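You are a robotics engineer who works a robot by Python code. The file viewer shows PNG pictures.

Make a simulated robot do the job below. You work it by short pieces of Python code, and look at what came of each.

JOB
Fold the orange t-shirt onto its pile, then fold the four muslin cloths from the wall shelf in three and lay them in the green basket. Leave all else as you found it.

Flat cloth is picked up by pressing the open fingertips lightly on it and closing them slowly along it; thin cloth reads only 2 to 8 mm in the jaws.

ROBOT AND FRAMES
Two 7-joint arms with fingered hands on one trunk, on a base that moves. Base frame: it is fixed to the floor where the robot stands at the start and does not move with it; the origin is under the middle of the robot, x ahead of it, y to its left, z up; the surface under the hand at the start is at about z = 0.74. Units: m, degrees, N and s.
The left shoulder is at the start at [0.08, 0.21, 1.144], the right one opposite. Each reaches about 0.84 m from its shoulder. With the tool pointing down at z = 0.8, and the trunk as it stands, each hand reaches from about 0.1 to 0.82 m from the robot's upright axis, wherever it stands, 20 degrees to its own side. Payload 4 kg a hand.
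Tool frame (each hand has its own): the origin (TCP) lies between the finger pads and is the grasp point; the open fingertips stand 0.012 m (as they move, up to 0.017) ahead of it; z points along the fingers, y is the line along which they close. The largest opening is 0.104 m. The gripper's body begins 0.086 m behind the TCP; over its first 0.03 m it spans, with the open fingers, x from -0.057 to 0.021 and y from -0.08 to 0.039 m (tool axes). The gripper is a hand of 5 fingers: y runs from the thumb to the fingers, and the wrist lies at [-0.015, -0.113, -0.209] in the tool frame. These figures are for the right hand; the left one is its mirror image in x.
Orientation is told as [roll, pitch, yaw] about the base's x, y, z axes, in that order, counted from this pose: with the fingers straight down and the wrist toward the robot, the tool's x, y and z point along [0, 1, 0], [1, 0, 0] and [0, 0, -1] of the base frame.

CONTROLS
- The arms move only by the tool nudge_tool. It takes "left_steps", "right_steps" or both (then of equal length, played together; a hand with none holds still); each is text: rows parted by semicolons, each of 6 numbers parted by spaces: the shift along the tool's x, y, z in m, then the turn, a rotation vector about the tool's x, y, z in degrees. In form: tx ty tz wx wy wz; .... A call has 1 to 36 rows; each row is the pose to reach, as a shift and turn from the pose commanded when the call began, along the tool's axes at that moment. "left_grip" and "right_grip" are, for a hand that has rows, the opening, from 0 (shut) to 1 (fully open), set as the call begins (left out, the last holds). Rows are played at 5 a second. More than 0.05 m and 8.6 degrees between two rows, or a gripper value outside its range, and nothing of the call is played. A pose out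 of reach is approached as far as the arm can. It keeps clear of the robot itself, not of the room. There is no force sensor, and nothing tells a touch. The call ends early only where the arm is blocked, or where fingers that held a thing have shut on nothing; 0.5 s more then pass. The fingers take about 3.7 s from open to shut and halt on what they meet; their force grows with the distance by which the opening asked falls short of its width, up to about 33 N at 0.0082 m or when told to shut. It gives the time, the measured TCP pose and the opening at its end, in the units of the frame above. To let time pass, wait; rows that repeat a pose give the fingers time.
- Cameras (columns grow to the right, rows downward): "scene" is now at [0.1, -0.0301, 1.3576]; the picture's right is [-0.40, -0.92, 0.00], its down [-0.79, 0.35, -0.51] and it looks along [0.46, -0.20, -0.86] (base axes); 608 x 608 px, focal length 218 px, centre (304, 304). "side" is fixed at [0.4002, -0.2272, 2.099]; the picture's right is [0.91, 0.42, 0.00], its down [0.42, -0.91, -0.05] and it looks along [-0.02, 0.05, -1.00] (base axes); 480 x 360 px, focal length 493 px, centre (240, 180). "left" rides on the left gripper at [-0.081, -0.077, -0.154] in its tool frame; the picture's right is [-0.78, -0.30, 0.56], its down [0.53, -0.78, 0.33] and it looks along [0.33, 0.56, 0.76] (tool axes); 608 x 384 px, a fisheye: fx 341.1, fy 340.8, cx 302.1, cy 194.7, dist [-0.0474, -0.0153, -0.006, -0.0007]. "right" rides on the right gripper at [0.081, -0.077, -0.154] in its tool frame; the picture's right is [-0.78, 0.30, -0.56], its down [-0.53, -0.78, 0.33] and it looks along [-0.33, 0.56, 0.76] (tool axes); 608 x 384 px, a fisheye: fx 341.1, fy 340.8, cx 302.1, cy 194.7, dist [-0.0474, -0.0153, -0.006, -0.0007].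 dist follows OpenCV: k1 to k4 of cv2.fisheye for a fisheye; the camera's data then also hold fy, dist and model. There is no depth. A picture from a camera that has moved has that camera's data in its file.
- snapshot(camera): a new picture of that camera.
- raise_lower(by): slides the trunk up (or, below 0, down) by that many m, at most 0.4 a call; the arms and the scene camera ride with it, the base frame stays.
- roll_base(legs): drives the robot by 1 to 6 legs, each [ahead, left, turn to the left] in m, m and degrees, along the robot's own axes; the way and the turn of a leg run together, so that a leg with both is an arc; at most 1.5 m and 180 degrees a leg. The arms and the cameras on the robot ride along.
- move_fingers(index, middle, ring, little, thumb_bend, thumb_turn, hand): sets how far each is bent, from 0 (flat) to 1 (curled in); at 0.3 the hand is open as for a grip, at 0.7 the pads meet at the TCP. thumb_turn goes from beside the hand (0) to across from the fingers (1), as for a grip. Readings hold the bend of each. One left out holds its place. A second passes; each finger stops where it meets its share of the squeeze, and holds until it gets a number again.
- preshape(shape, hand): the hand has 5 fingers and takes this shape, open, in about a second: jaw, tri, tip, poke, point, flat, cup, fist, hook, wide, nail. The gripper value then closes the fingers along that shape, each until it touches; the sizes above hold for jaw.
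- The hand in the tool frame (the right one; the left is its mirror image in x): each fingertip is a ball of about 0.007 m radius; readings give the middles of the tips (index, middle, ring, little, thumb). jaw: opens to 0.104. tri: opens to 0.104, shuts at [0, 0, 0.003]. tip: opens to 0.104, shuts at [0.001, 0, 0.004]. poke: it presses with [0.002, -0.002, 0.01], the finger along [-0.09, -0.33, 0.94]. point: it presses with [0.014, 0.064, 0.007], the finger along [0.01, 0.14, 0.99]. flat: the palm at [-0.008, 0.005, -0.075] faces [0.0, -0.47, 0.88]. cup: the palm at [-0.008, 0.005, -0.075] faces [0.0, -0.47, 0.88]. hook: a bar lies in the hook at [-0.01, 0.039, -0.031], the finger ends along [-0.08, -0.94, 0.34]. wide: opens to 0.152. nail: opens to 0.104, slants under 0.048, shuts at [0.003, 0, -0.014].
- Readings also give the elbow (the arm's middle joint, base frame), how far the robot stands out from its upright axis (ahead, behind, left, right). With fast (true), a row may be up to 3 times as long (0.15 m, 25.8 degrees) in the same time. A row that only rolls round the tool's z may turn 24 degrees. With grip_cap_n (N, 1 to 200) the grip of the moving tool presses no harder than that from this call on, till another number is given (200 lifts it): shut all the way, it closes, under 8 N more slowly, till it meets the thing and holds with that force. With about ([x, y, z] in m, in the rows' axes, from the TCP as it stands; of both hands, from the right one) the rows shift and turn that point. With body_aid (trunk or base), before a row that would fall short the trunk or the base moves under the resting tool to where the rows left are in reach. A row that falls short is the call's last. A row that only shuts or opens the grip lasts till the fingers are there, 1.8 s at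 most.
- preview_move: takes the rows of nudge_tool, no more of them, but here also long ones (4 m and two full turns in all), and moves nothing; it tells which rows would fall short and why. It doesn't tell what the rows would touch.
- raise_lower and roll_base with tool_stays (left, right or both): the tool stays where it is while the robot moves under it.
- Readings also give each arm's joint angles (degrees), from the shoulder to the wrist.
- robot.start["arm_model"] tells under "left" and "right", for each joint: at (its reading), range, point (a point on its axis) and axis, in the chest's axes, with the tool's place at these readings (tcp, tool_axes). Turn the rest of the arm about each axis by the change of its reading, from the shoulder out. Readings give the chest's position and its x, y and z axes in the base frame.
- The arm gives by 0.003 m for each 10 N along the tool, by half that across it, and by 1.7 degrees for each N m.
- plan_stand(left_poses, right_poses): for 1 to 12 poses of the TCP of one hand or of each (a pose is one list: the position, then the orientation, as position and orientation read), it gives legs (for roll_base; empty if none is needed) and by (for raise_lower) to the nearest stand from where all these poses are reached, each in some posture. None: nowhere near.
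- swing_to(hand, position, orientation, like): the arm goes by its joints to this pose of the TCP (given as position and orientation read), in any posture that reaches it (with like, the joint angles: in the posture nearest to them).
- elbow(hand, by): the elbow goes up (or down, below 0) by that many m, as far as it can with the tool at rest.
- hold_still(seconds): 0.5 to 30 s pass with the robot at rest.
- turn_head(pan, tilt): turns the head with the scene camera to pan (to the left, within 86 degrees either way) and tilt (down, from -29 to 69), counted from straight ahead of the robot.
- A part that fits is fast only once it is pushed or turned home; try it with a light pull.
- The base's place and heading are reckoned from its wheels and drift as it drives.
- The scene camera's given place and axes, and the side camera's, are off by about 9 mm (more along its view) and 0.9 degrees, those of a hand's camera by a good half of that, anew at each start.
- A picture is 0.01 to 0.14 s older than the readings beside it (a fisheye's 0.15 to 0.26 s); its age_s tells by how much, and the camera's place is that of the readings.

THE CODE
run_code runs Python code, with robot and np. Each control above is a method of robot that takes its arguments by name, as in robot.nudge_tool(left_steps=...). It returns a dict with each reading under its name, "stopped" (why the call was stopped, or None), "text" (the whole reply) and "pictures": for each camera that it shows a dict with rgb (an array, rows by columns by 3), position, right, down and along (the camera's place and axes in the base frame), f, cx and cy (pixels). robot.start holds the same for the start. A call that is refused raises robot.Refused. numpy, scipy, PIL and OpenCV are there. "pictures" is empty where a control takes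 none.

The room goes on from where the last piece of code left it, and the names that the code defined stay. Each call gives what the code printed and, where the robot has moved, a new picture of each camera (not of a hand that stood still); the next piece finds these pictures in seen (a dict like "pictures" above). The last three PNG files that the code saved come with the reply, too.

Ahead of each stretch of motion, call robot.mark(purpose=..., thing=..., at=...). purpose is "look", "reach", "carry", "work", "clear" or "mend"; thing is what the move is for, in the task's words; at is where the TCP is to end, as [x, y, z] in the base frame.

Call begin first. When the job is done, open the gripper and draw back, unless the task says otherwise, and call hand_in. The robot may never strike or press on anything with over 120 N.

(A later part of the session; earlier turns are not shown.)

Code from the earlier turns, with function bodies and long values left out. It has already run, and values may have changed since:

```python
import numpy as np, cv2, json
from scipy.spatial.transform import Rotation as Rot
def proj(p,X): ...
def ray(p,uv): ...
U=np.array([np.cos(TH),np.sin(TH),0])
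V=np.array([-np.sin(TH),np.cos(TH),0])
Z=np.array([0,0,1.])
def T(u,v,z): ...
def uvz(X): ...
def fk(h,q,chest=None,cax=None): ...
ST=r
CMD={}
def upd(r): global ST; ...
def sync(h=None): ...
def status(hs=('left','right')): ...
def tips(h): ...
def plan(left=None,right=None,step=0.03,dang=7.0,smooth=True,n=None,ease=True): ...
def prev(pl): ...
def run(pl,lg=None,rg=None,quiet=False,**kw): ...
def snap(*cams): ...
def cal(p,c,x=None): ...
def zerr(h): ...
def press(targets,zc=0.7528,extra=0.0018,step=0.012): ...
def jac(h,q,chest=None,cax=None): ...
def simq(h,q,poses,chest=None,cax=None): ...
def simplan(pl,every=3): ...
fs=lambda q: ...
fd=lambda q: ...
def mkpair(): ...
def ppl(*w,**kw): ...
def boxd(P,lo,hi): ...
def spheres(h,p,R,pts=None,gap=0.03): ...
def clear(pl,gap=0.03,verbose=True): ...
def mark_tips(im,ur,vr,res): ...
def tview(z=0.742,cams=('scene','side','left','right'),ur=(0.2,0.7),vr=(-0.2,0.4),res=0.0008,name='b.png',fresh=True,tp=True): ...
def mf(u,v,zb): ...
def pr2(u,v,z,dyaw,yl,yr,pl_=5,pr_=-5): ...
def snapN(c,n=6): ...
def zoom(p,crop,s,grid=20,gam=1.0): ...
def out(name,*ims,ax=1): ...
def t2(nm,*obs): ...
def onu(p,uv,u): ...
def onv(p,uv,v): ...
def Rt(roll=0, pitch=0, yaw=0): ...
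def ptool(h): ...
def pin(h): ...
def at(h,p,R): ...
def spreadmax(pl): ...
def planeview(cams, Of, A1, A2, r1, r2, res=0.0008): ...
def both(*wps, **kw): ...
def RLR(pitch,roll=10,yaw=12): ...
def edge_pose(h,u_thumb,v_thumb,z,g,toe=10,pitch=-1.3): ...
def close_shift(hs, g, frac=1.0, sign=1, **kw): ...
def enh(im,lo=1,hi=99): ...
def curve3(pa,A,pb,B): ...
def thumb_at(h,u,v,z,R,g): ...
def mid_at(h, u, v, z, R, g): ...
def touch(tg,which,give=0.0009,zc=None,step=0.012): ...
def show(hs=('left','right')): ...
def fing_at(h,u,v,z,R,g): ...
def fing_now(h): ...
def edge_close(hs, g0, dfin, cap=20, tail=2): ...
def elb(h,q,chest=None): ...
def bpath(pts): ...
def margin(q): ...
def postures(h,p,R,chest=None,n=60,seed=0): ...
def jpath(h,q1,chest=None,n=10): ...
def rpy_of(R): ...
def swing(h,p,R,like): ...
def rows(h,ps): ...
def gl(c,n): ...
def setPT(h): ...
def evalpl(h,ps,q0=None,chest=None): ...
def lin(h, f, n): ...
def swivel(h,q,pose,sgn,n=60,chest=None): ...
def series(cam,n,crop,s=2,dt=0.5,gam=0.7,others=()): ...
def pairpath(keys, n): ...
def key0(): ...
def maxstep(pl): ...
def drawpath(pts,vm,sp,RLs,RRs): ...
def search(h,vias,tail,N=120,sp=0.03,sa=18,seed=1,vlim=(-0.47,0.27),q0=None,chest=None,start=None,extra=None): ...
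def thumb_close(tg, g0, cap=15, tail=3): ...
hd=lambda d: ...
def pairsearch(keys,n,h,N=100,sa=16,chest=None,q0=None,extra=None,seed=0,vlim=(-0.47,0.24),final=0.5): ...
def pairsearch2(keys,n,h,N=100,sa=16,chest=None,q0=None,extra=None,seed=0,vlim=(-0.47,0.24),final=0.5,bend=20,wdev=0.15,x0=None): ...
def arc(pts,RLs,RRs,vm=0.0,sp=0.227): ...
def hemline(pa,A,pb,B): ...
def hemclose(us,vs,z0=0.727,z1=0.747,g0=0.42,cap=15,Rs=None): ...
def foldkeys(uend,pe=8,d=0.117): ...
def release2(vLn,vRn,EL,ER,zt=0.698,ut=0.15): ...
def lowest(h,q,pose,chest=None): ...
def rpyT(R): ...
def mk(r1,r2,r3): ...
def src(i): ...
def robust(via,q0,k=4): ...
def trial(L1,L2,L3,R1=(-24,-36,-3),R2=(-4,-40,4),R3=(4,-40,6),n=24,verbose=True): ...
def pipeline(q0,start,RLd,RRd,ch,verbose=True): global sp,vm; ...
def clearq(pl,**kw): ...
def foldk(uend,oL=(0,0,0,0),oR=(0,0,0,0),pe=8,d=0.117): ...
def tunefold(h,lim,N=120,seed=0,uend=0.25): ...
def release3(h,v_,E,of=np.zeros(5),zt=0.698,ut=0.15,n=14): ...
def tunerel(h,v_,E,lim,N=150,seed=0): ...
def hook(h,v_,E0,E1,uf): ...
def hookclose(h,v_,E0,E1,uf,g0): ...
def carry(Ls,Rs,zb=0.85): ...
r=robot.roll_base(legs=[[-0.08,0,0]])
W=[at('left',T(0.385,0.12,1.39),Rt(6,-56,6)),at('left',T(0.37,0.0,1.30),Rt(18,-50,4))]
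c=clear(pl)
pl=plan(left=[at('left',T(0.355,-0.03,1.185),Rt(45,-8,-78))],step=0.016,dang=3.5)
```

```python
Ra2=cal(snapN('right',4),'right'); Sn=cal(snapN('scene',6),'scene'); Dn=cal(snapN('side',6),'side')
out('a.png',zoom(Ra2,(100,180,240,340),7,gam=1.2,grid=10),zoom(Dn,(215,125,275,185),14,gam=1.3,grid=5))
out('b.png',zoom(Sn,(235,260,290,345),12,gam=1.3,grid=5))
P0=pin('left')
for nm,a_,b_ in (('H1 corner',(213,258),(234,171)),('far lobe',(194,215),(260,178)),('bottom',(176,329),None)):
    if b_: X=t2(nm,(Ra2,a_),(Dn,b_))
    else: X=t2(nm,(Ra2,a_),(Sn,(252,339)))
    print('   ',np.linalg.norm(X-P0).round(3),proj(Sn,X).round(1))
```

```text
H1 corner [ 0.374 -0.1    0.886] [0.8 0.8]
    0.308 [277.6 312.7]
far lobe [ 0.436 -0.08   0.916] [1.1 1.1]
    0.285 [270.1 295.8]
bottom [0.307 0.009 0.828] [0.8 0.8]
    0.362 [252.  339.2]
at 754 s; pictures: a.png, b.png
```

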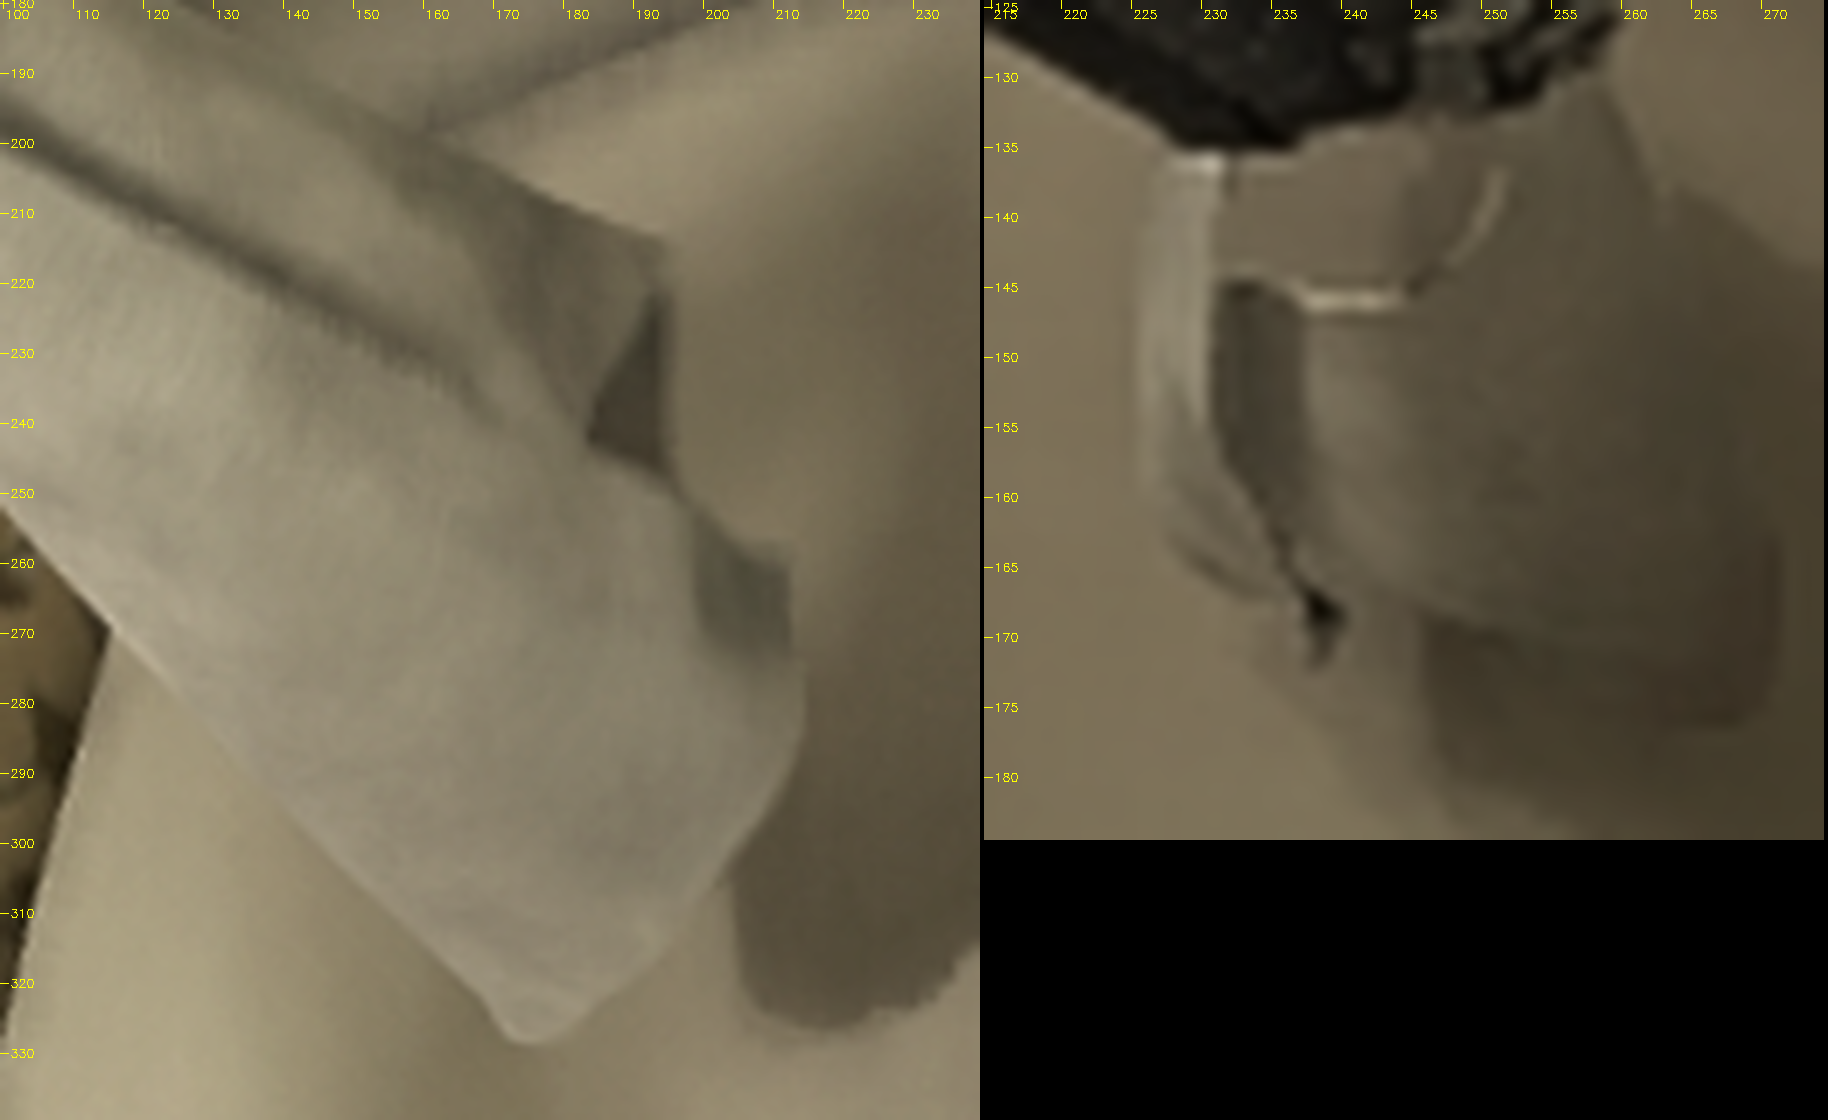

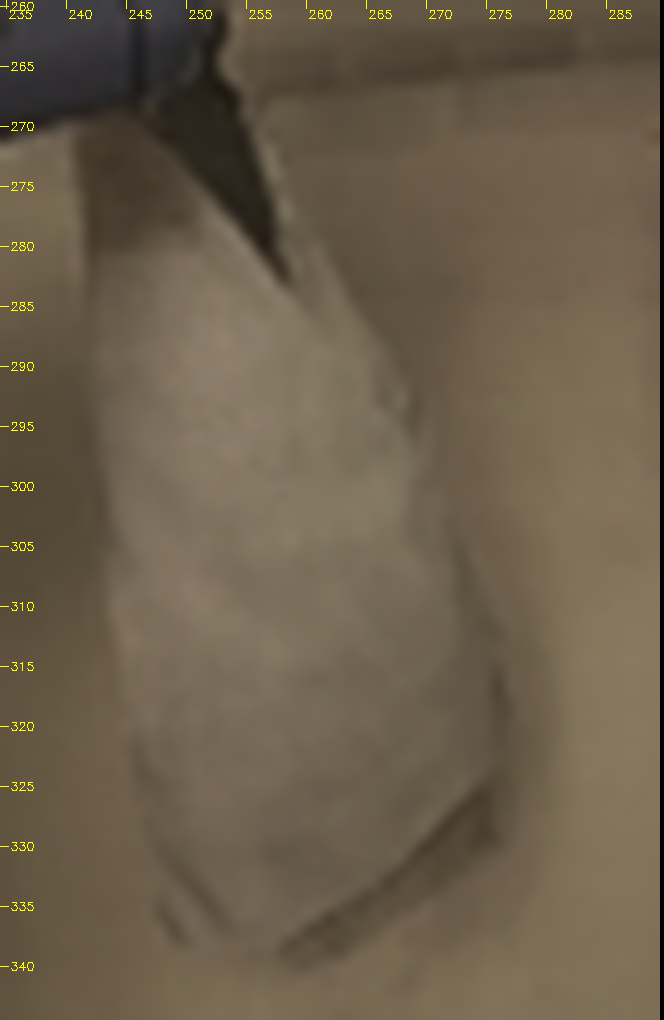

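```python
RLp=Rt(70,-8,-88)
pl=plan(left=[at('left',T(0.375,-0.03,1.245),RLp)],right=[(T(0.285,-0.245,0.985),Rt(64,0,-8))],step=0.012,dang=3)
c=clear(pl)
for h in pl:
    qs,es,m=evalpl(h,pl[h]); print(h,round(m),es[-1].round(2))
if prev(pl) and c>0.02:
    robot.mark(purpose='reach',thing='white muslin cloth',at=[round(float(x),3) for x in T(0.35,-0.10,0.95)])
    run(pl); upd(robot.hold_still(seconds=3))
    La,Ra2,Sn,Dn=[cal(snapN(c_,3),c_) for c_ in ('left','right','scene','side')]
    out('a.png',zoom(Ra2,(0,60,330,384),3,gam=1.1),zoom(Sn,(210,220,320,350),7,gam=1.2,grid=10))
    out('b.png',zoom(Dn,(190,90,300,200),8,gam=1.2,grid=10))
```

```text
left end q [ -15.   20.   19.  114.   42.  -69. -106.] joint margin 32 (j6,row 0)
right end q [ 44.  -3. -26.  85.  69. -60. -13.] joint margin 42 (j4,row 0)
{}
left 32 [-0.03  0.05  1.09]
right 42 [-0.14 -0.33  1.08]
preview 10 rows: every row is in reach
t 757.2 stopped None chest z 1.3803
left pos [ 0.364 -0.095  1.241] err mm [ 2.5 -0.3 -1.6] rpy [69.9, -8.2, -97.6] gap 0.0 elbow uvz [-0.027  0.049  1.092] q [-13.9, 20.2, 18.6, 114.1, 42.1, -68.8, -106.4]
right pos [ 0.241 -0.291  0.984] err mm [ 1.9 -1.1 -1.2] rpy [64.0, 0.2, -17.8] gap 0.0454 elbow uvz [-0.139 -0.327  1.081] q [43.8, -2.6, -25.7, 85.0, 69.3, -59.7, -12.7]
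at 761 s; pictures: scene, right, left, side, a.png, b.png
```

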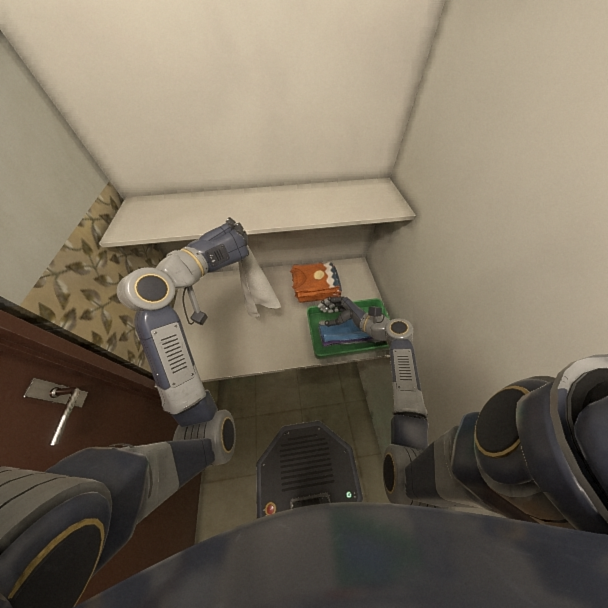

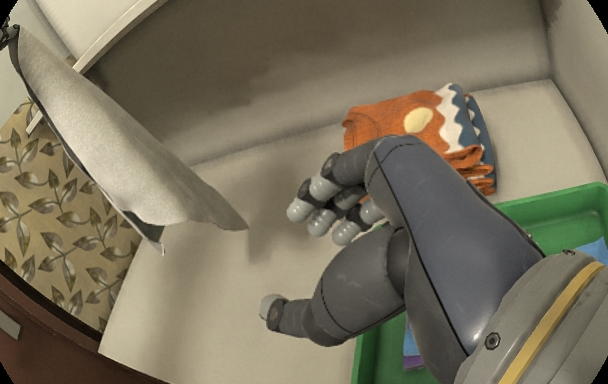

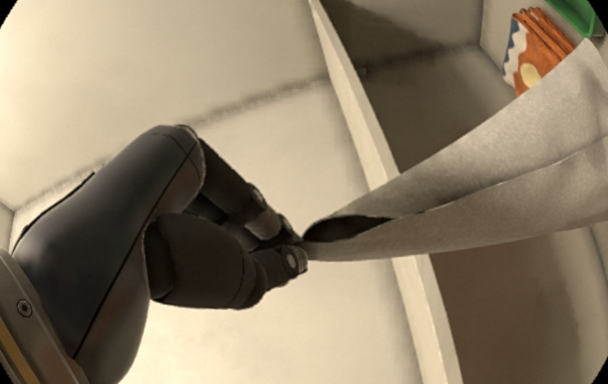

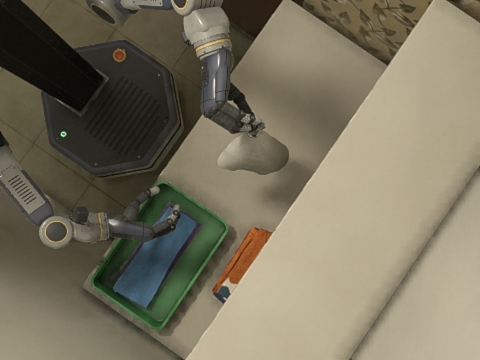

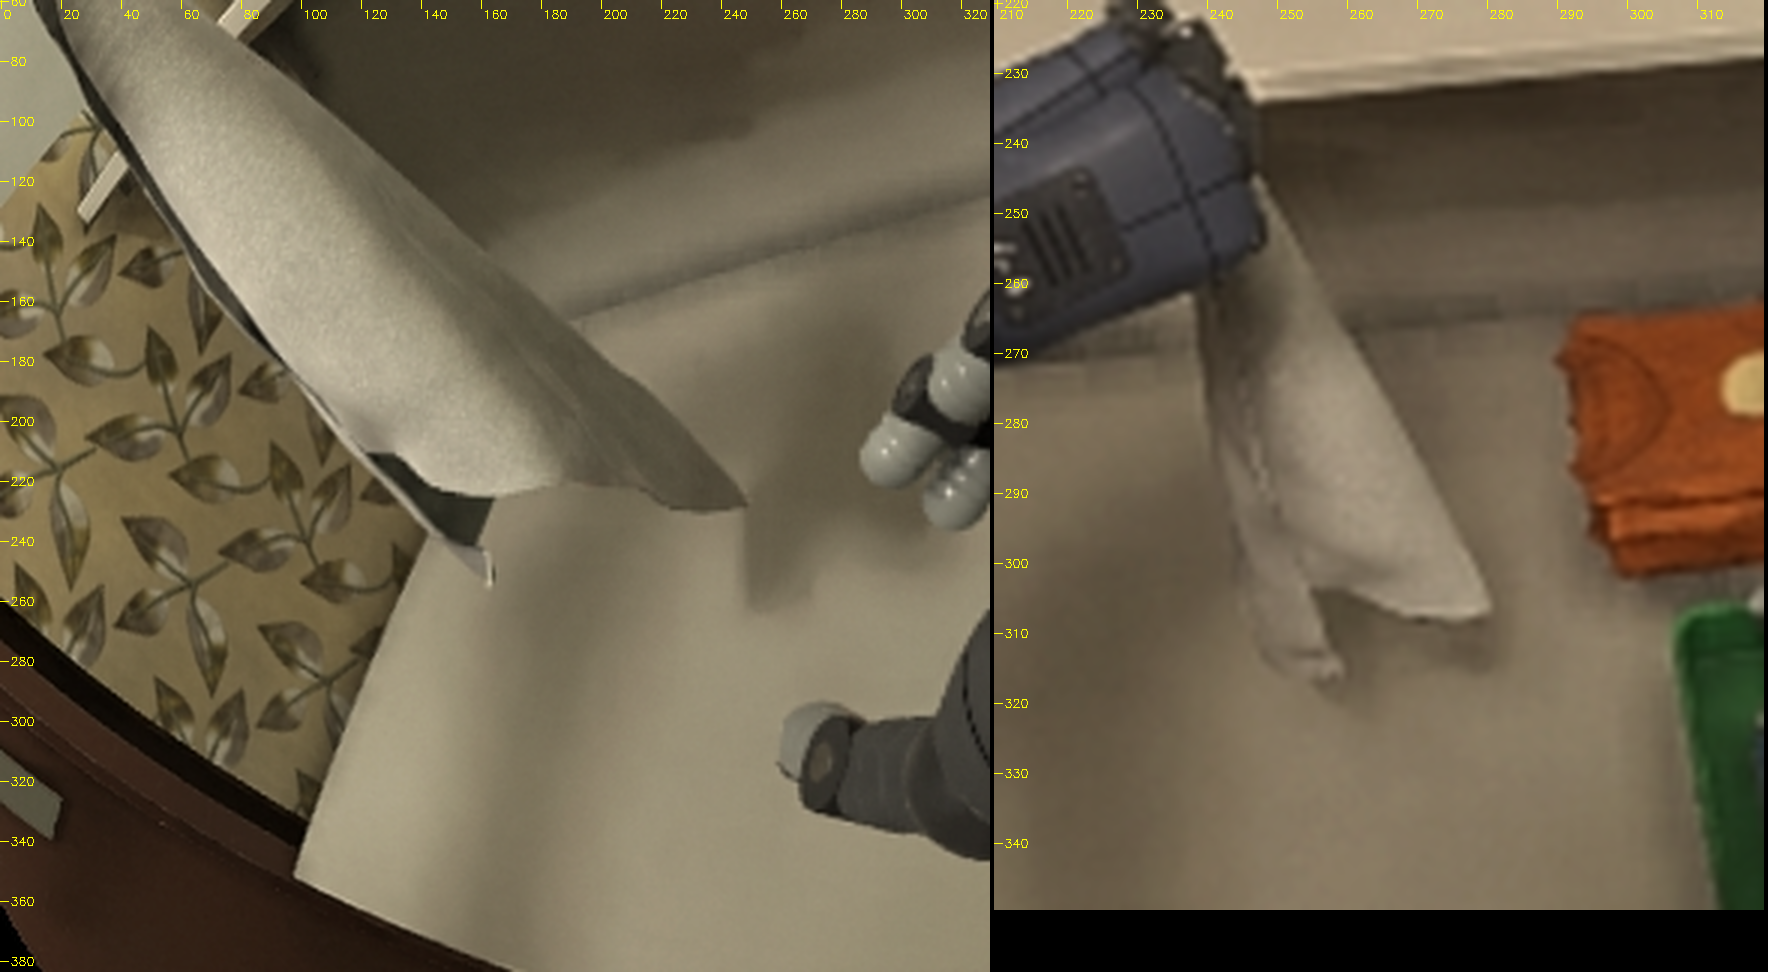

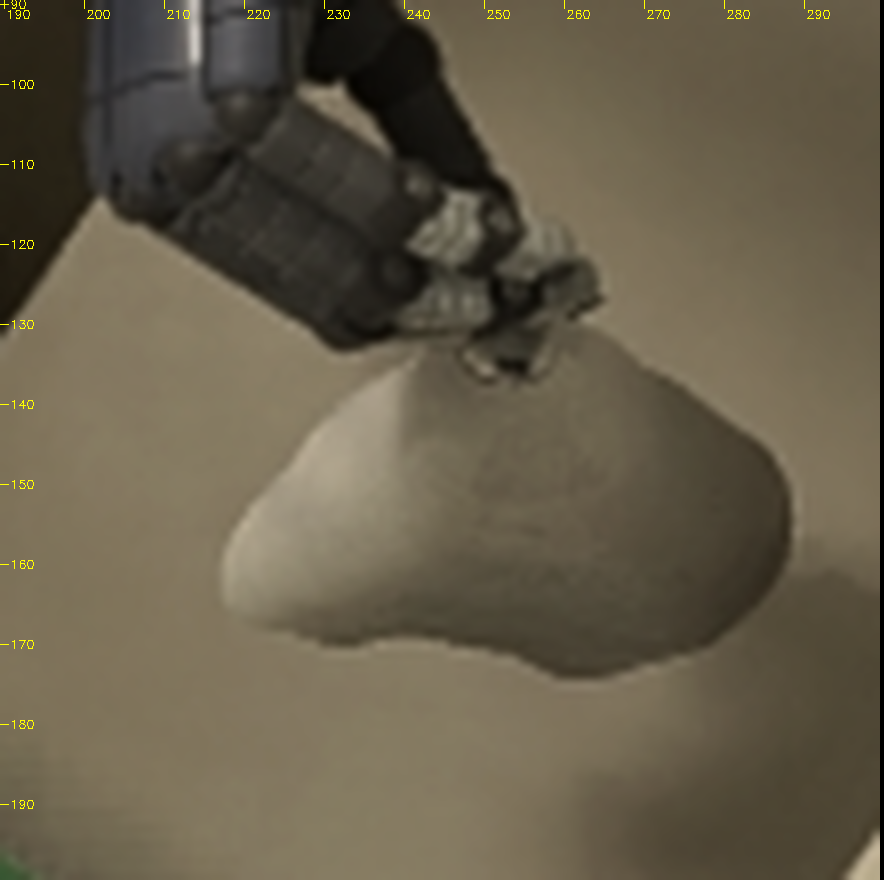

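```python
import inspect
La,Ra2,Sn,Dn=[cal(p,n) for p,n in zip(snap('left','right','scene','side'),('left','right','scene','side'))]
out('a.png',zoom(Ra2,(60,40,360,340),3,grid=20))
out('b.png',zoom(Sn,(170,200,370,400),4,grid=20))
out('c.png',La['rgb'],Dn['rgb'])
status()
```

```text
t 760.3 stopped None chest z 1.3803
left pos [ 0.364 -0.095  1.242] err mm [ 2.5 -0.4 -1.4] rpy [69.9, -8.2, -97.6] gap 0.0 elbow uvz [-0.027  0.049  1.092] q [-14.0, 20.2, 18.6, 114.1, 42.1, -68.8, -106.4]
right pos [ 0.241 -0.291  0.984] err mm [ 1.9 -1.2 -1.2] rpy [64.0, 0.2, -17.8] gap 0.0454 elbow uvz [-0.14  -0.327  1.081] q [43.8, -2.6, -25.7, 85.0, 69.3, -59.7, -12.7]
at 761 s; pictures: a.png, b.png, c.png
```

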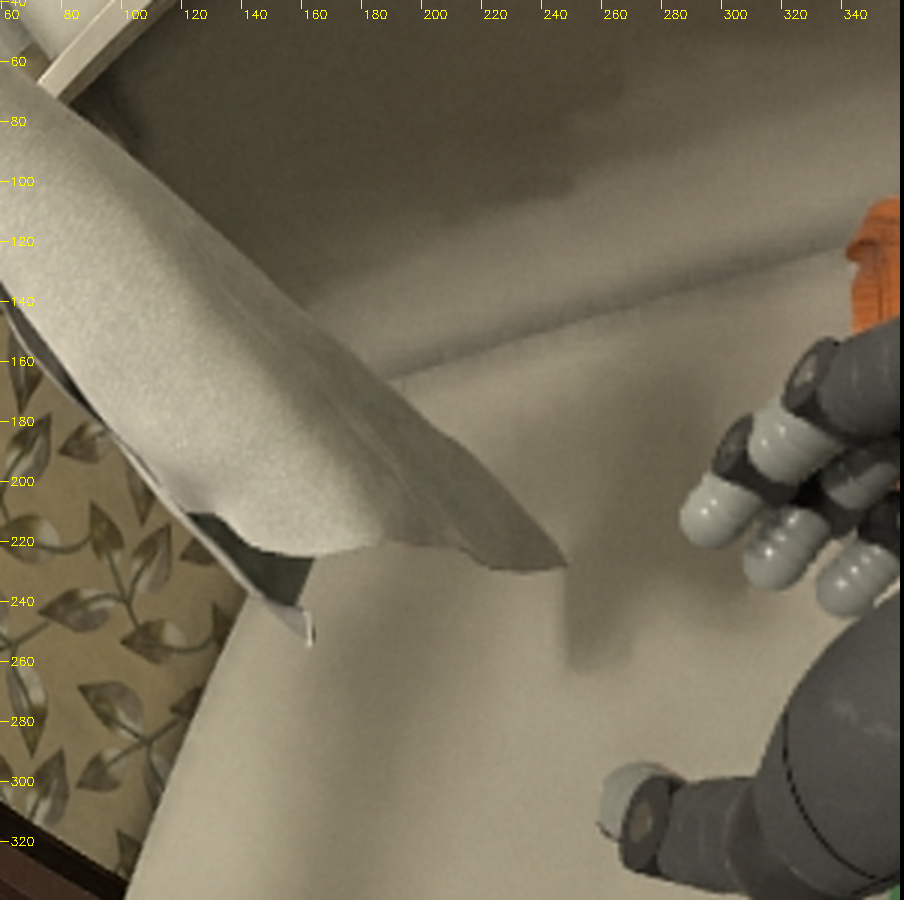

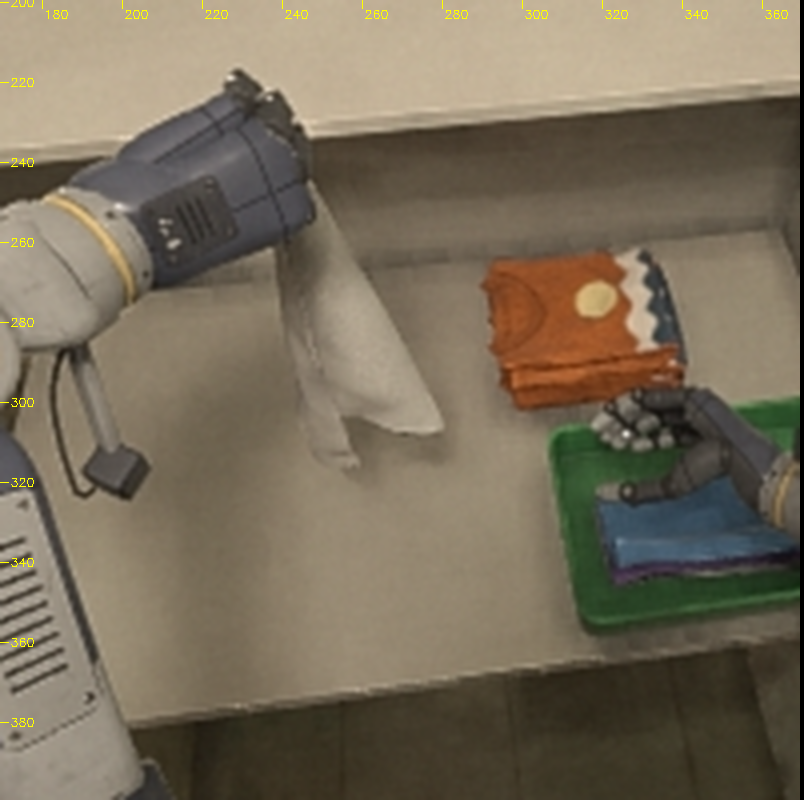

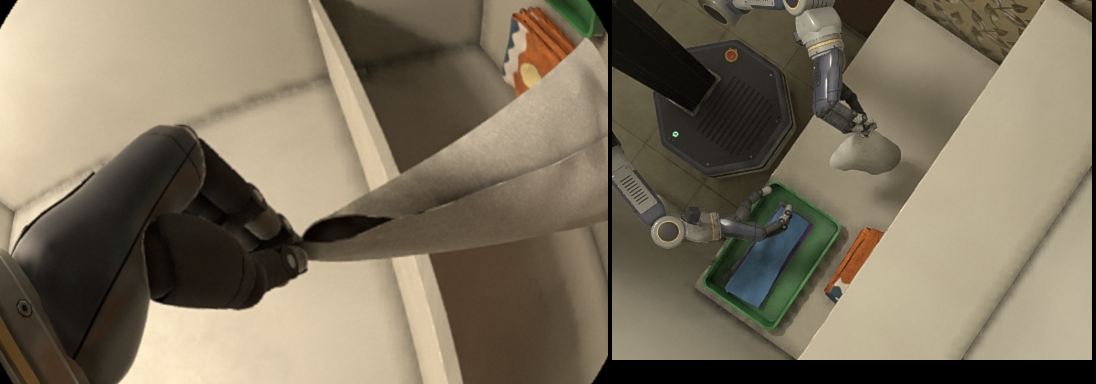

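```python
Ra2=cal(snapN('right',6),'right'); Sn=cal(snapN('scene',6),'scene'); Dn=cal(snapN('side',6),'side')
out('a.png',zoom(Ra2,(100,180,200,280),9,grid=10))
out('b.png',zoom(Sn,(230,270,290,330),14,grid=10,gam=0.9))
out('c.png',zoom(Dn,(205,100,305,190),9,grid=10))
B=t2('B',(Ra2,(163,255)),(Sn,(258.5,316)))
C=t2('C',(Ra2,(248,228)),(Sn,(280,307)))
A=np.array(tips('left'))[[0,1,4]].mean(0); print('A',uvz(A),np.linalg.norm(A-B),np.linalg.norm(A-C))
print(proj(Dn,B),proj(Dn,C),proj(Dn,A))
```

```text
B [ 0.339 -0.035  0.93 ] [3.4 3.4]
C [ 0.394 -0.112  0.888] [3.2 3.2]
A [ 0.378 -0.032  1.243] 0.3155211103767109 0.3643189953144231
[236.805 139.237] [238.144 179.436] [254.791 126.876]
at 761 s; pictures: a.png, b.png, c.png
```

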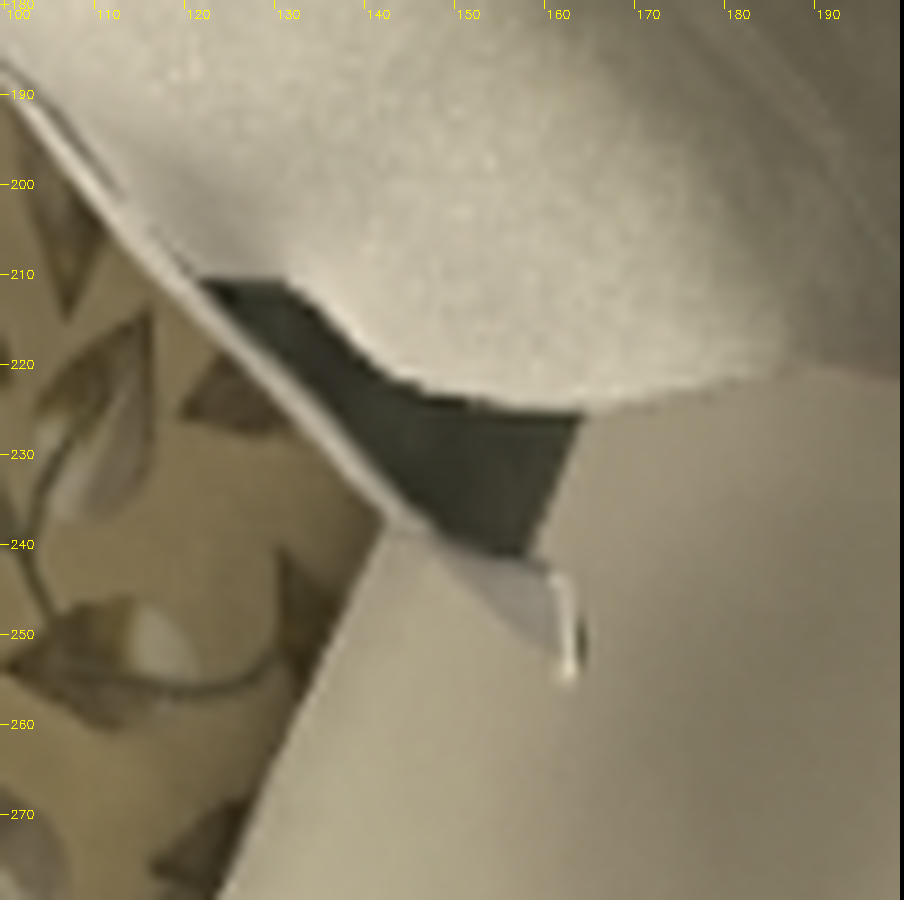

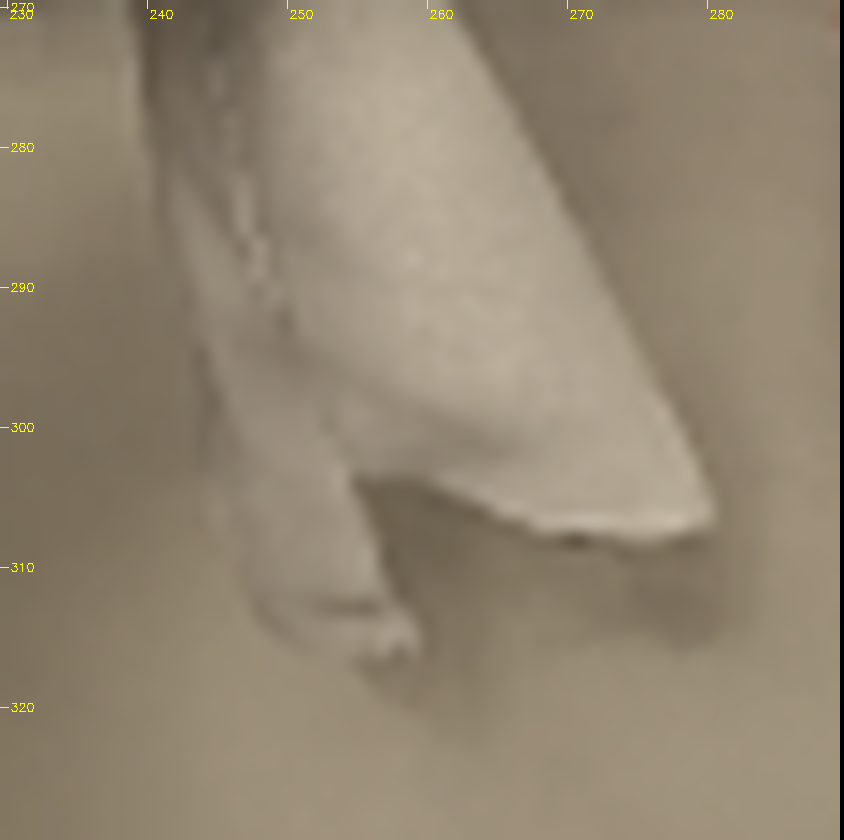

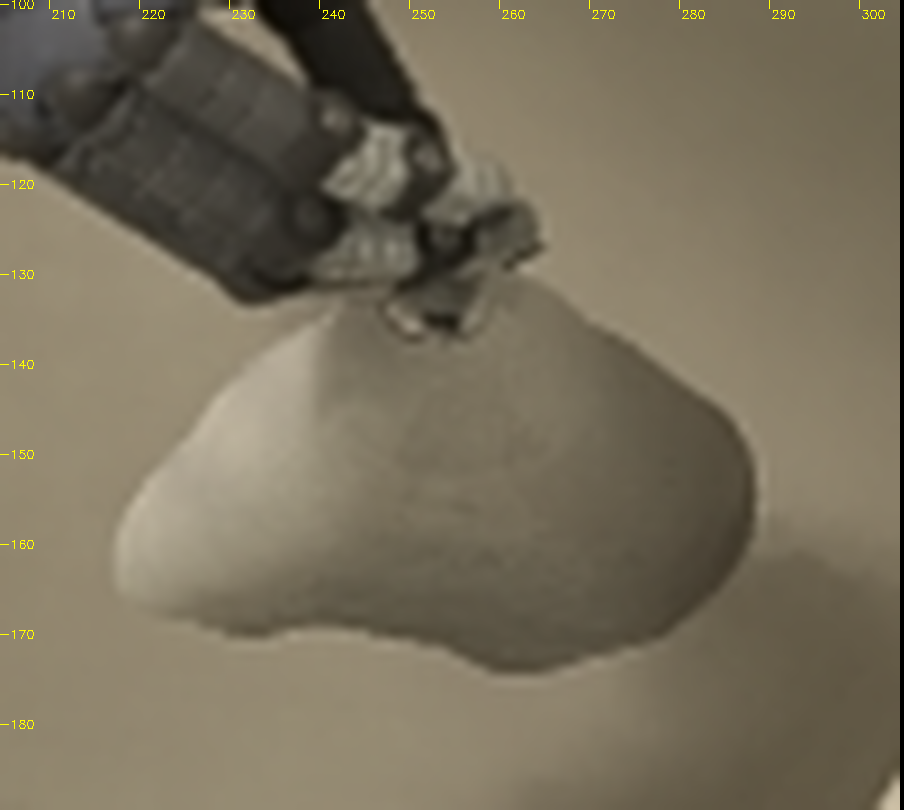

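```python
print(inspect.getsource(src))
i=1
ids=[]
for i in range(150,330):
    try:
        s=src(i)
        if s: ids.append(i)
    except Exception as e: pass
print(ids[-5:])
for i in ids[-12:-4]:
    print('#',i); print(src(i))
```

```text
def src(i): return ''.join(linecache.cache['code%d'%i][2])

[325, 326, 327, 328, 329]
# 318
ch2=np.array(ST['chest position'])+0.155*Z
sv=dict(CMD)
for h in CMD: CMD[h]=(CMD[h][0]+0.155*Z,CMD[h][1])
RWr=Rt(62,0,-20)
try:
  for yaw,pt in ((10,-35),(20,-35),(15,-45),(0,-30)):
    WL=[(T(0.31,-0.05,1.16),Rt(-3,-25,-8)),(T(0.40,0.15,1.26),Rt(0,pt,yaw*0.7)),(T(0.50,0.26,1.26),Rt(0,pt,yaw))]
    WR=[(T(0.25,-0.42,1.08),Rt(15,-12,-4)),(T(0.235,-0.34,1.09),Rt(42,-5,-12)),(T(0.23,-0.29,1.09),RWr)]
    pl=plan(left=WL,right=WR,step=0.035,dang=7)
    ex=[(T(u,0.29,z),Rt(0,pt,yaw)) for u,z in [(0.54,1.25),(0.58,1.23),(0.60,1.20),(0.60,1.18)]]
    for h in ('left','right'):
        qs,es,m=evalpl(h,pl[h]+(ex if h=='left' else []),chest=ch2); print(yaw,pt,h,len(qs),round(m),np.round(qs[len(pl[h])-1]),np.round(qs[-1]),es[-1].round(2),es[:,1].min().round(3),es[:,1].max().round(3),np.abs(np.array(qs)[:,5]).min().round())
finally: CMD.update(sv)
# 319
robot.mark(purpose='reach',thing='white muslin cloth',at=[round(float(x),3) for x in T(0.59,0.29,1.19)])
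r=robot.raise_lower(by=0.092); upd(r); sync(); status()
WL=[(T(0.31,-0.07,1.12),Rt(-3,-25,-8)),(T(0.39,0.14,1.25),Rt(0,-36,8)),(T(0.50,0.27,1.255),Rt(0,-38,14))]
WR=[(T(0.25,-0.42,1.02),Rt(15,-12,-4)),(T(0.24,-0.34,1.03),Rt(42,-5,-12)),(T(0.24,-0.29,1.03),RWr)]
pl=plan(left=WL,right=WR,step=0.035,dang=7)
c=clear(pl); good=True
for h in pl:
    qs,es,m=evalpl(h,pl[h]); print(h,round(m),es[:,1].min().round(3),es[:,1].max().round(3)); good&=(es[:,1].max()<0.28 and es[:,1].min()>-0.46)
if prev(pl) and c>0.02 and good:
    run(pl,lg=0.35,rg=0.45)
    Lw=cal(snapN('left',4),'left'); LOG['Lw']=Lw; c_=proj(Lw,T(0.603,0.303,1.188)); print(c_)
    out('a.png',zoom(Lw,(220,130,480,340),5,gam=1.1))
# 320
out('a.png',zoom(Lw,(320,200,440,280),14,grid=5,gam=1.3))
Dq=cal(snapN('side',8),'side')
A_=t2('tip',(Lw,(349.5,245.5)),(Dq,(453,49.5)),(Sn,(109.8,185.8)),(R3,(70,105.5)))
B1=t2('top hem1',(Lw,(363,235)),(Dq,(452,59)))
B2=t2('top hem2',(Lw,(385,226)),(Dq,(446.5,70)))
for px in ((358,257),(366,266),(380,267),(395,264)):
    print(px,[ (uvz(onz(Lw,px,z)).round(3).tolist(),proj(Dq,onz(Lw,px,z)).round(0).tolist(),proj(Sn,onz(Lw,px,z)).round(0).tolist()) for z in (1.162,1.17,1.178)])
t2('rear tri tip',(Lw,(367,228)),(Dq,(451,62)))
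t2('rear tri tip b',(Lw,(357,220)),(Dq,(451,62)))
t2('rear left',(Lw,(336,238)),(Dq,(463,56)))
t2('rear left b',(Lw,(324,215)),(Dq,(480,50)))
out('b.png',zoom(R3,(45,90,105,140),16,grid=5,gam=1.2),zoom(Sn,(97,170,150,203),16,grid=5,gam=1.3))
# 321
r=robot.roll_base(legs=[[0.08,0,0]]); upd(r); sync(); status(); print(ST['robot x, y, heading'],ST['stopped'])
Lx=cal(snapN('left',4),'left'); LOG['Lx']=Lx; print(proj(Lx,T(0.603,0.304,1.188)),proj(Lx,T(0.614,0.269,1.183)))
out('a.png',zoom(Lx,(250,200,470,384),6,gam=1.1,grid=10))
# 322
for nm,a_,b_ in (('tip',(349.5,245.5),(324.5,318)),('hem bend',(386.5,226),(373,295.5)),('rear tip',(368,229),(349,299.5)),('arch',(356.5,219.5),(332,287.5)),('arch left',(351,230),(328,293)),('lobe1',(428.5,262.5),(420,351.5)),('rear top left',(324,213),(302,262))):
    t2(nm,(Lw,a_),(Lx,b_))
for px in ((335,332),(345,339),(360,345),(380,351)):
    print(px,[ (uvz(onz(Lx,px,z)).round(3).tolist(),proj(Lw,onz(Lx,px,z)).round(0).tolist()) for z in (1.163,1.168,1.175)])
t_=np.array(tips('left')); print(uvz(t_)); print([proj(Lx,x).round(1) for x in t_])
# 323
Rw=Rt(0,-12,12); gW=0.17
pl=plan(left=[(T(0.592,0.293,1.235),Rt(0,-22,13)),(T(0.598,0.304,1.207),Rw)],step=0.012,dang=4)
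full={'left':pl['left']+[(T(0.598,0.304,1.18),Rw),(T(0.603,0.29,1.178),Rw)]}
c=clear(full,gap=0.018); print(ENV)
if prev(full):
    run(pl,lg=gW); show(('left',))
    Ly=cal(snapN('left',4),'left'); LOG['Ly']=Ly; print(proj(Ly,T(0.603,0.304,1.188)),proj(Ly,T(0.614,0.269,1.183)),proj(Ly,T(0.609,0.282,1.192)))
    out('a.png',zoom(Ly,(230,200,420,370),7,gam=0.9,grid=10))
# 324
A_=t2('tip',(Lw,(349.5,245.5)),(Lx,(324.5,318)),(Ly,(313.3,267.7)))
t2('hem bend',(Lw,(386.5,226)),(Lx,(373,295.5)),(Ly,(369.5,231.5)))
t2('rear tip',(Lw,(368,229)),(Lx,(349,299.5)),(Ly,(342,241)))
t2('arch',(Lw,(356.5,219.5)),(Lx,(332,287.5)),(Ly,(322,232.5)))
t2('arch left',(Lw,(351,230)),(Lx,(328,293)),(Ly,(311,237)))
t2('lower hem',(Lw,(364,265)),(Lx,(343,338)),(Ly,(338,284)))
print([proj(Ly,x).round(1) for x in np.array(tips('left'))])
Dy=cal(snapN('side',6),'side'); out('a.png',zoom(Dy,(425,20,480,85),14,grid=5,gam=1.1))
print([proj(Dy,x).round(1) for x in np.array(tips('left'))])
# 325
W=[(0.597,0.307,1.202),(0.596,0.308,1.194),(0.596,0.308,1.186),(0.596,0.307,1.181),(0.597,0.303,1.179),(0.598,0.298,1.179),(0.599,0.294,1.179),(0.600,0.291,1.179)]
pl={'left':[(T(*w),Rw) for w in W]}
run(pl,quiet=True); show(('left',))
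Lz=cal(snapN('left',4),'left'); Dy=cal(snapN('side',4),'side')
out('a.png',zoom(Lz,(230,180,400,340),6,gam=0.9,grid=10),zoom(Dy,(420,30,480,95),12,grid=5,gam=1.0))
at 761 s; pictures: none, as the robot has not moved
```

```python
print(uvz(Ra2['position']),uvz(Sn['position']),uvz(Dn['position']))
def epi(p,uv,others,ts):
    d=ray(p,uv); o=np.array(p['position'],float)
    for t in ts:
        X=o+d*t; print('  ',t,uvz(X).round(3),round(float(np.linalg.norm(X-A)),3),[proj(q,X).round(1).tolist() for q in others])
for nm,uv in (('B',(163,255)),('jog',(161,243)),('jog2',(158,241)),('BC',(164,226)),('hem1',(145,238)),('hem2',(120,210)),('hem3',(100,190)),('bulge',(150,223)),('bulgeL',(131,211)),('C',(248,228))):
    print(nm); epi(Ra2,uv,[Sn,Dn],(0.30,0.33,0.36,0.38,0.40,0.43) if nm.startswith(('bulge','hem3')) else (0.36,0.38,0.40,0.42,0.45))
print(fk('right',ST['right_joint angles'])[2].round(3)@np.array([U,V,Z]).T)
```

```text
[ 0.194 -0.343  1.125] [-0.073 -0.139  1.591] [ 0.433 -0.159  2.105]
B
   0.36 [ 0.324 -0.06   0.944] 0.305 [[265.2, 317.5], [225.8, 143.7]]
   0.38 [ 0.332 -0.044  0.934] 0.313 [[261.0, 317.8], [232.1, 140.5]]
   0.4 [ 0.339 -0.028  0.924] 0.321 [[257.0, 318.0], [238.4, 137.3]]
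   0.42 [ 0.346 -0.013  0.914] 0.331 [[253.0, 318.3], [244.5, 134.2]]
   0.45 [0.357 0.011 0.899] 0.347 [[247.3, 318.7], [253.5, 129.6]]
jog
   0.36 [ 0.334 -0.06   0.952] 0.296 [[264.7, 313.9], [229.2, 145.6]]
   0.38 [ 0.342 -0.044  0.943] 0.303 [[260.5, 314.1], [235.8, 142.4]]
   0.4 [ 0.35  -0.028  0.933] 0.312 [[256.4, 314.2], [242.2, 139.3]]
   0.42 [ 0.358 -0.013  0.924] 0.321 [[252.4, 314.3], [248.5, 136.2]]
   0.45 [0.369 0.011 0.909] 0.337 [[246.7, 314.5], [257.8, 131.7]]
jog2
   0.36 [ 0.335 -0.058  0.956] 0.292 [[264.0, 313.4], [229.8, 144.9]]
   0.38 [ 0.342 -0.042  0.946] 0.299 [[259.7, 313.5], [236.4, 141.7]]
   0.4 [ 0.35  -0.026  0.937] 0.308 [[255.6, 313.6], [242.8, 138.5]]
   0.42 [ 0.358 -0.01   0.927] 0.317 [[251.6, 313.7], [249.2, 135.4]]
   0.45 [0.37  0.013 0.913] 0.333 [[245.8, 313.8], [258.6, 130.8]]
BC
   0.36 [ 0.35  -0.064  0.96 ] 0.287 [[265.3, 308.8], [233.9, 150.4]]
   0.38 [ 0.359 -0.048  0.95 ] 0.294 [[261.1, 308.7], [240.7, 147.4]]
   0.4 [ 0.367 -0.033  0.941] 0.302 [[257.1, 308.6], [247.4, 144.5]]
   0.42 [ 0.376 -0.017  0.932] 0.312 [[253.2, 308.5], [253.9, 141.6]]
   0.45 [0.389 0.006 0.918] 0.327 [[247.5, 308.4], [263.6, 137.4]]
hem1
   0.36 [ 0.331 -0.05   0.967] 0.281 [[261.1, 312.7], [230.5, 140.7]]
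   0.38 [ 0.339 -0.034  0.958] 0.288 [[256.7, 312.8], [237.2, 137.2]]
   0.4 [ 0.347 -0.017  0.95 ] 0.296 [[252.4, 312.8], [243.7, 133.8]]
   0.42 [ 0.354 -0.001  0.941] 0.305 [[248.2, 312.9], [250.2, 130.5]]
   0.45 [0.366 0.023 0.928] 0.321 [[242.1, 313.0], [259.8, 125.6]]
hem2
   0.36 [ 0.343 -0.039  1.003] 0.243 [[255.7, 304.4], [237.2, 137.3]]
   0.38 [ 0.351 -0.022  0.996] 0.249 [[250.8, 304.1], [244.4, 133.6]]
   0.4 [ 0.359 -0.005  0.989] 0.256 [[246.1, 303.8], [251.5, 129.9]]
   0.42 [0.368 0.012 0.983] 0.265 [[241.6, 303.6], [258.6, 126.3]]
   0.45 [0.38  0.037 0.973] 0.28 [[234.9, 303.2], [269.0, 120.9]]
hem3
   0.3 [ 0.322 -0.083  1.047] 0.21 [[267.7, 300.0], [217.6, 146.2]]
   0.33 [ 0.335 -0.057  1.039] 0.21 [[259.5, 299.2], [229.3, 140.1]]
   0.36 [ 0.348 -0.031  1.032] 0.214 [[251.5, 298.3], [240.9, 134.0]]
   0.38 [ 0.357 -0.014  1.027] 0.219 [[246.4, 297.7], [248.6, 130.0]]
   0.4 [0.365 0.003 1.021] 0.225 [[241.3, 297.2], [256.1, 126.1]]
   0.43 [0.378 0.029 1.014] 0.238 [[234.0, 296.4], [267.3, 120.2]]
bulge
   0.3 [ 0.321 -0.103  0.997] 0.262 [[276.0, 308.4], [213.2, 155.8]]
   0.33 [ 0.334 -0.079  0.985] 0.267 [[269.0, 308.2], [224.0, 150.7]]
   0.36 [ 0.347 -0.055  0.972] 0.274 [[262.2, 308.0], [234.6, 145.8]]
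   0.38 [ 0.355 -0.039  0.963] 0.281 [[257.8, 307.9], [241.5, 142.6]]
   0.4 [ 0.364 -0.023  0.955] 0.289 [[253.6, 307.8], [248.4, 139.4]]
   0.43 [0.376 0.001 0.942] 0.303 [[247.5, 307.6], [258.4, 134.8]]
bulgeL
   0.3 [ 0.322 -0.095  1.015] 0.243 [[272.8, 305.4], [215.2, 152.1]]
   0.33 [ 0.335 -0.07   1.005] 0.246 [[265.3, 305.0], [226.4, 146.6]]
   0.36 [ 0.348 -0.045  0.994] 0.252 [[258.1, 304.6], [237.4, 141.3]]
   0.38 [ 0.356 -0.028  0.986] 0.258 [[253.4, 304.3], [244.5, 137.8]]
   0.4 [ 0.365 -0.012  0.979] 0.265 [[248.9, 304.1], [251.6, 134.3]]
   0.43 [0.377 0.013 0.968] 0.279 [[242.3, 303.7], [262.1, 129.2]]
C
   0.36 [ 0.378 -0.127  0.903] 0.354 [[284.1, 308.8], [229.0, 180.7]]
   0.38 [ 0.388 -0.115  0.89 ] 0.363 [[281.0, 308.7], [235.3, 179.2]]
   0.4 [ 0.398 -0.103  0.878] 0.373 [[278.0, 308.6], [241.5, 177.8]]
   0.42 [ 0.408 -0.091  0.866] 0.383 [[275.1, 308.5], [247.5, 176.3]]
   0.45 [ 0.424 -0.073  0.847] 0.401 [[270.9, 308.4], [256.3, 174.3]]
[[-0.11  -0.343  1.45 ]
 [-0.11  -0.343  1.38 ]
 [-0.113 -0.34   1.29 ]
 [-0.139 -0.327  1.081]
 [-0.046 -0.359  1.089]
 [ 0.146 -0.422  1.063]
 [ 0.195 -0.379  1.038]]
at 761 s; pictures: none, as the robot has not moved
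```

```python
B=T(0.336,-0.034,0.928)
for Rq in ((72,0,-45),(72,0,-35),(80,0,-45),(64,0,-45),(72,10,-45),(72,-10,-45)):
    R_=Rt(*Rq); ad=R_[:,2]; tg=B+0.016*Z+0.012*ad
    pl=plan(right=[(tg-0.085*ad,R_)],step=0.016,dang=4)
    full={'right':pl['right']+[(tg-d*ad,R_) for d in (0.06,0.04,0.02,0)]}
    qs,es,m=evalpl('right',full['right']); print(Rq,len(qs),round(m),np.round(qs[-1]),es[-1].round(2),np.abs(np.array(qs)[:,5]).min().round(),clearq(full,gap=0.045))
print(uvz(fk('left',ST['left_joint angles'])[2]).round(3))
```

```text
(72, 0, -45) 16 10 [  97.  -51.  -58.   53.  116.  -31. -104.] [-0.1 -0.1  1.2] 7.0 (0.131, '{}')
(72, 0, -35) 16 15 [ 92. -39. -74.  57. 111. -22. -83.] [-0.12 -0.15  1.15] 7.0 (0.129, '{}')
(80, 0, -45) 16 8 [  99.  -46.  -62.   46.  122.  -39. -102.] [-0.09 -0.12  1.18] 21.0 (0.125, '{}')
(64, 0, -45) 16 19 [ 88. -36. -87.  58.  27.  15.  11.] [-0.14 -0.17  1.14] 1.0 (0.131, '{}')
(72, 10, -45) 16 19 [ 88. -29. -97.  58.  47.  14.  15.] [-0.13 -0.2   1.12] 0.0 (0.13, '{}')
(72, -10, -45) 16 8 [  99.  -48.  -58.   47.  121.  -41. -117.] [-0.09 -0.11  1.19] 16.0 (0.131, '{}')
[[-0.108  0.077  1.45 ]
 [-0.108  0.077  1.38 ]
 [-0.077  0.069  1.296]
 [-0.026  0.049  1.092]
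 [ 0.03   0.061  1.172]
 [ 0.177  0.085  1.311]
 [ 0.231  0.043  1.298]]
at 761 s; pictures: none, as the robot has not moved
```

```python
Ap=pin('left'); print(uvz(Ap))
Rz=Rot.from_euler('z',25,degrees=True).as_matrix()
B1=Ap+Rz@(B-Ap); print(uvz(B1))
RLn=Rz@CMD['left'][1]; print(rpyT(RLn))
for Rq in ((72,0,-22),(76,0,-20),(70,0,-18)):
    R_=Rt(*Rq); ad=R_[:,2]; tg=B1+0.016*Z+0.012*ad
    pl=plan(left=[at('left',Ap,RLn)],right=[(tg-0.085*ad,R_)],step=0.012,dang=2.5)
    full={'right':pl['right']+[(tg-d*ad,R_) for d in (0.06,0.04,0.02,0)],'left':pl['left']+[pl['left'][-1]]*4}
    for h in full:
        qs,es,m=evalpl(h,full[h]); print(Rq,h,len(qs),round(m),np.round(qs[-1]),es[-1].round(2),np.abs(np.array(qs)[:,5]).min().round())
    print(clearq(full,gap=0.045),uvz(pl['right'][-1][0]))
```

```text
[ 0.375 -0.03   1.245]
[ 0.341 -0.05   0.928]
[ 70.  -8. -63.]
(72, 0, -22) right 17 -26 [ -25.    9.   -6.   59.  190.   -7. -109.] [-0.08 -0.33  1.08] 5.0
(72, 0, -22) left 17 29 [-32.  17.  15. 117.  -6. -55. -71.] [-0.05  0.03  1.09] 55.0
(0.124, '{}') [ 0.315 -0.114  0.967]
(76, 0, -20) right 17 -25 [  -6.   11.  -30.   56.  189.  -13. -101.] [-0.07 -0.35  1.08] 12.0
(76, 0, -20) left 17 29 [-32.  17.  15. 117.  -6. -55. -71.] [-0.05  0.03  1.09] 55.0
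(0.123, '{}') [ 0.317 -0.117  0.962]
(70, 0, -18) right 17 20 [-15.  10. -16.  60. 144.  -5. -64.] [-0.08 -0.34  1.08] 5.0
(70, 0, -18) left 17 29 [-32.  17.  15. 117.  -6. -55. -71.] [-0.05  0.03  1.09] 55.0
(0.124, '{}') [ 0.32  -0.115  0.969]
at 761 s; pictures: none, as the robot has not moved
```

```python
res=[]
for ro in (60,66,72,78,84):
  for pt in (-24,-16,-8,0):
    for yw in (-28,-20,-12):
        R_=Rt(ro,pt,yw); ad=R_[:,2]; tg=B1+0.016*Z+0.012*ad
        pl=plan(right=[(tg-0.085*ad,R_)],step=0.012,dang=2.5,n=12)
        full=pl['right']+[(tg-d*ad,R_) for d in (0.06,0.04,0.02,0)]
        qs,es,m=evalpl('right',full); b=np.abs(np.array(qs)[:,5]).min()
        res.append((round(b),round(m),(ro,pt,yw),np.round(qs[-1]),es[-1].round(2),uvz(ad).round(2),uvz(R_[:,1]).round(2)))
for r_ in res:
    if r_[0]>=14 and r_[1]>15: print(*r_)
```

```text
at 761 s; pictures: none, as the robot has not moved
```

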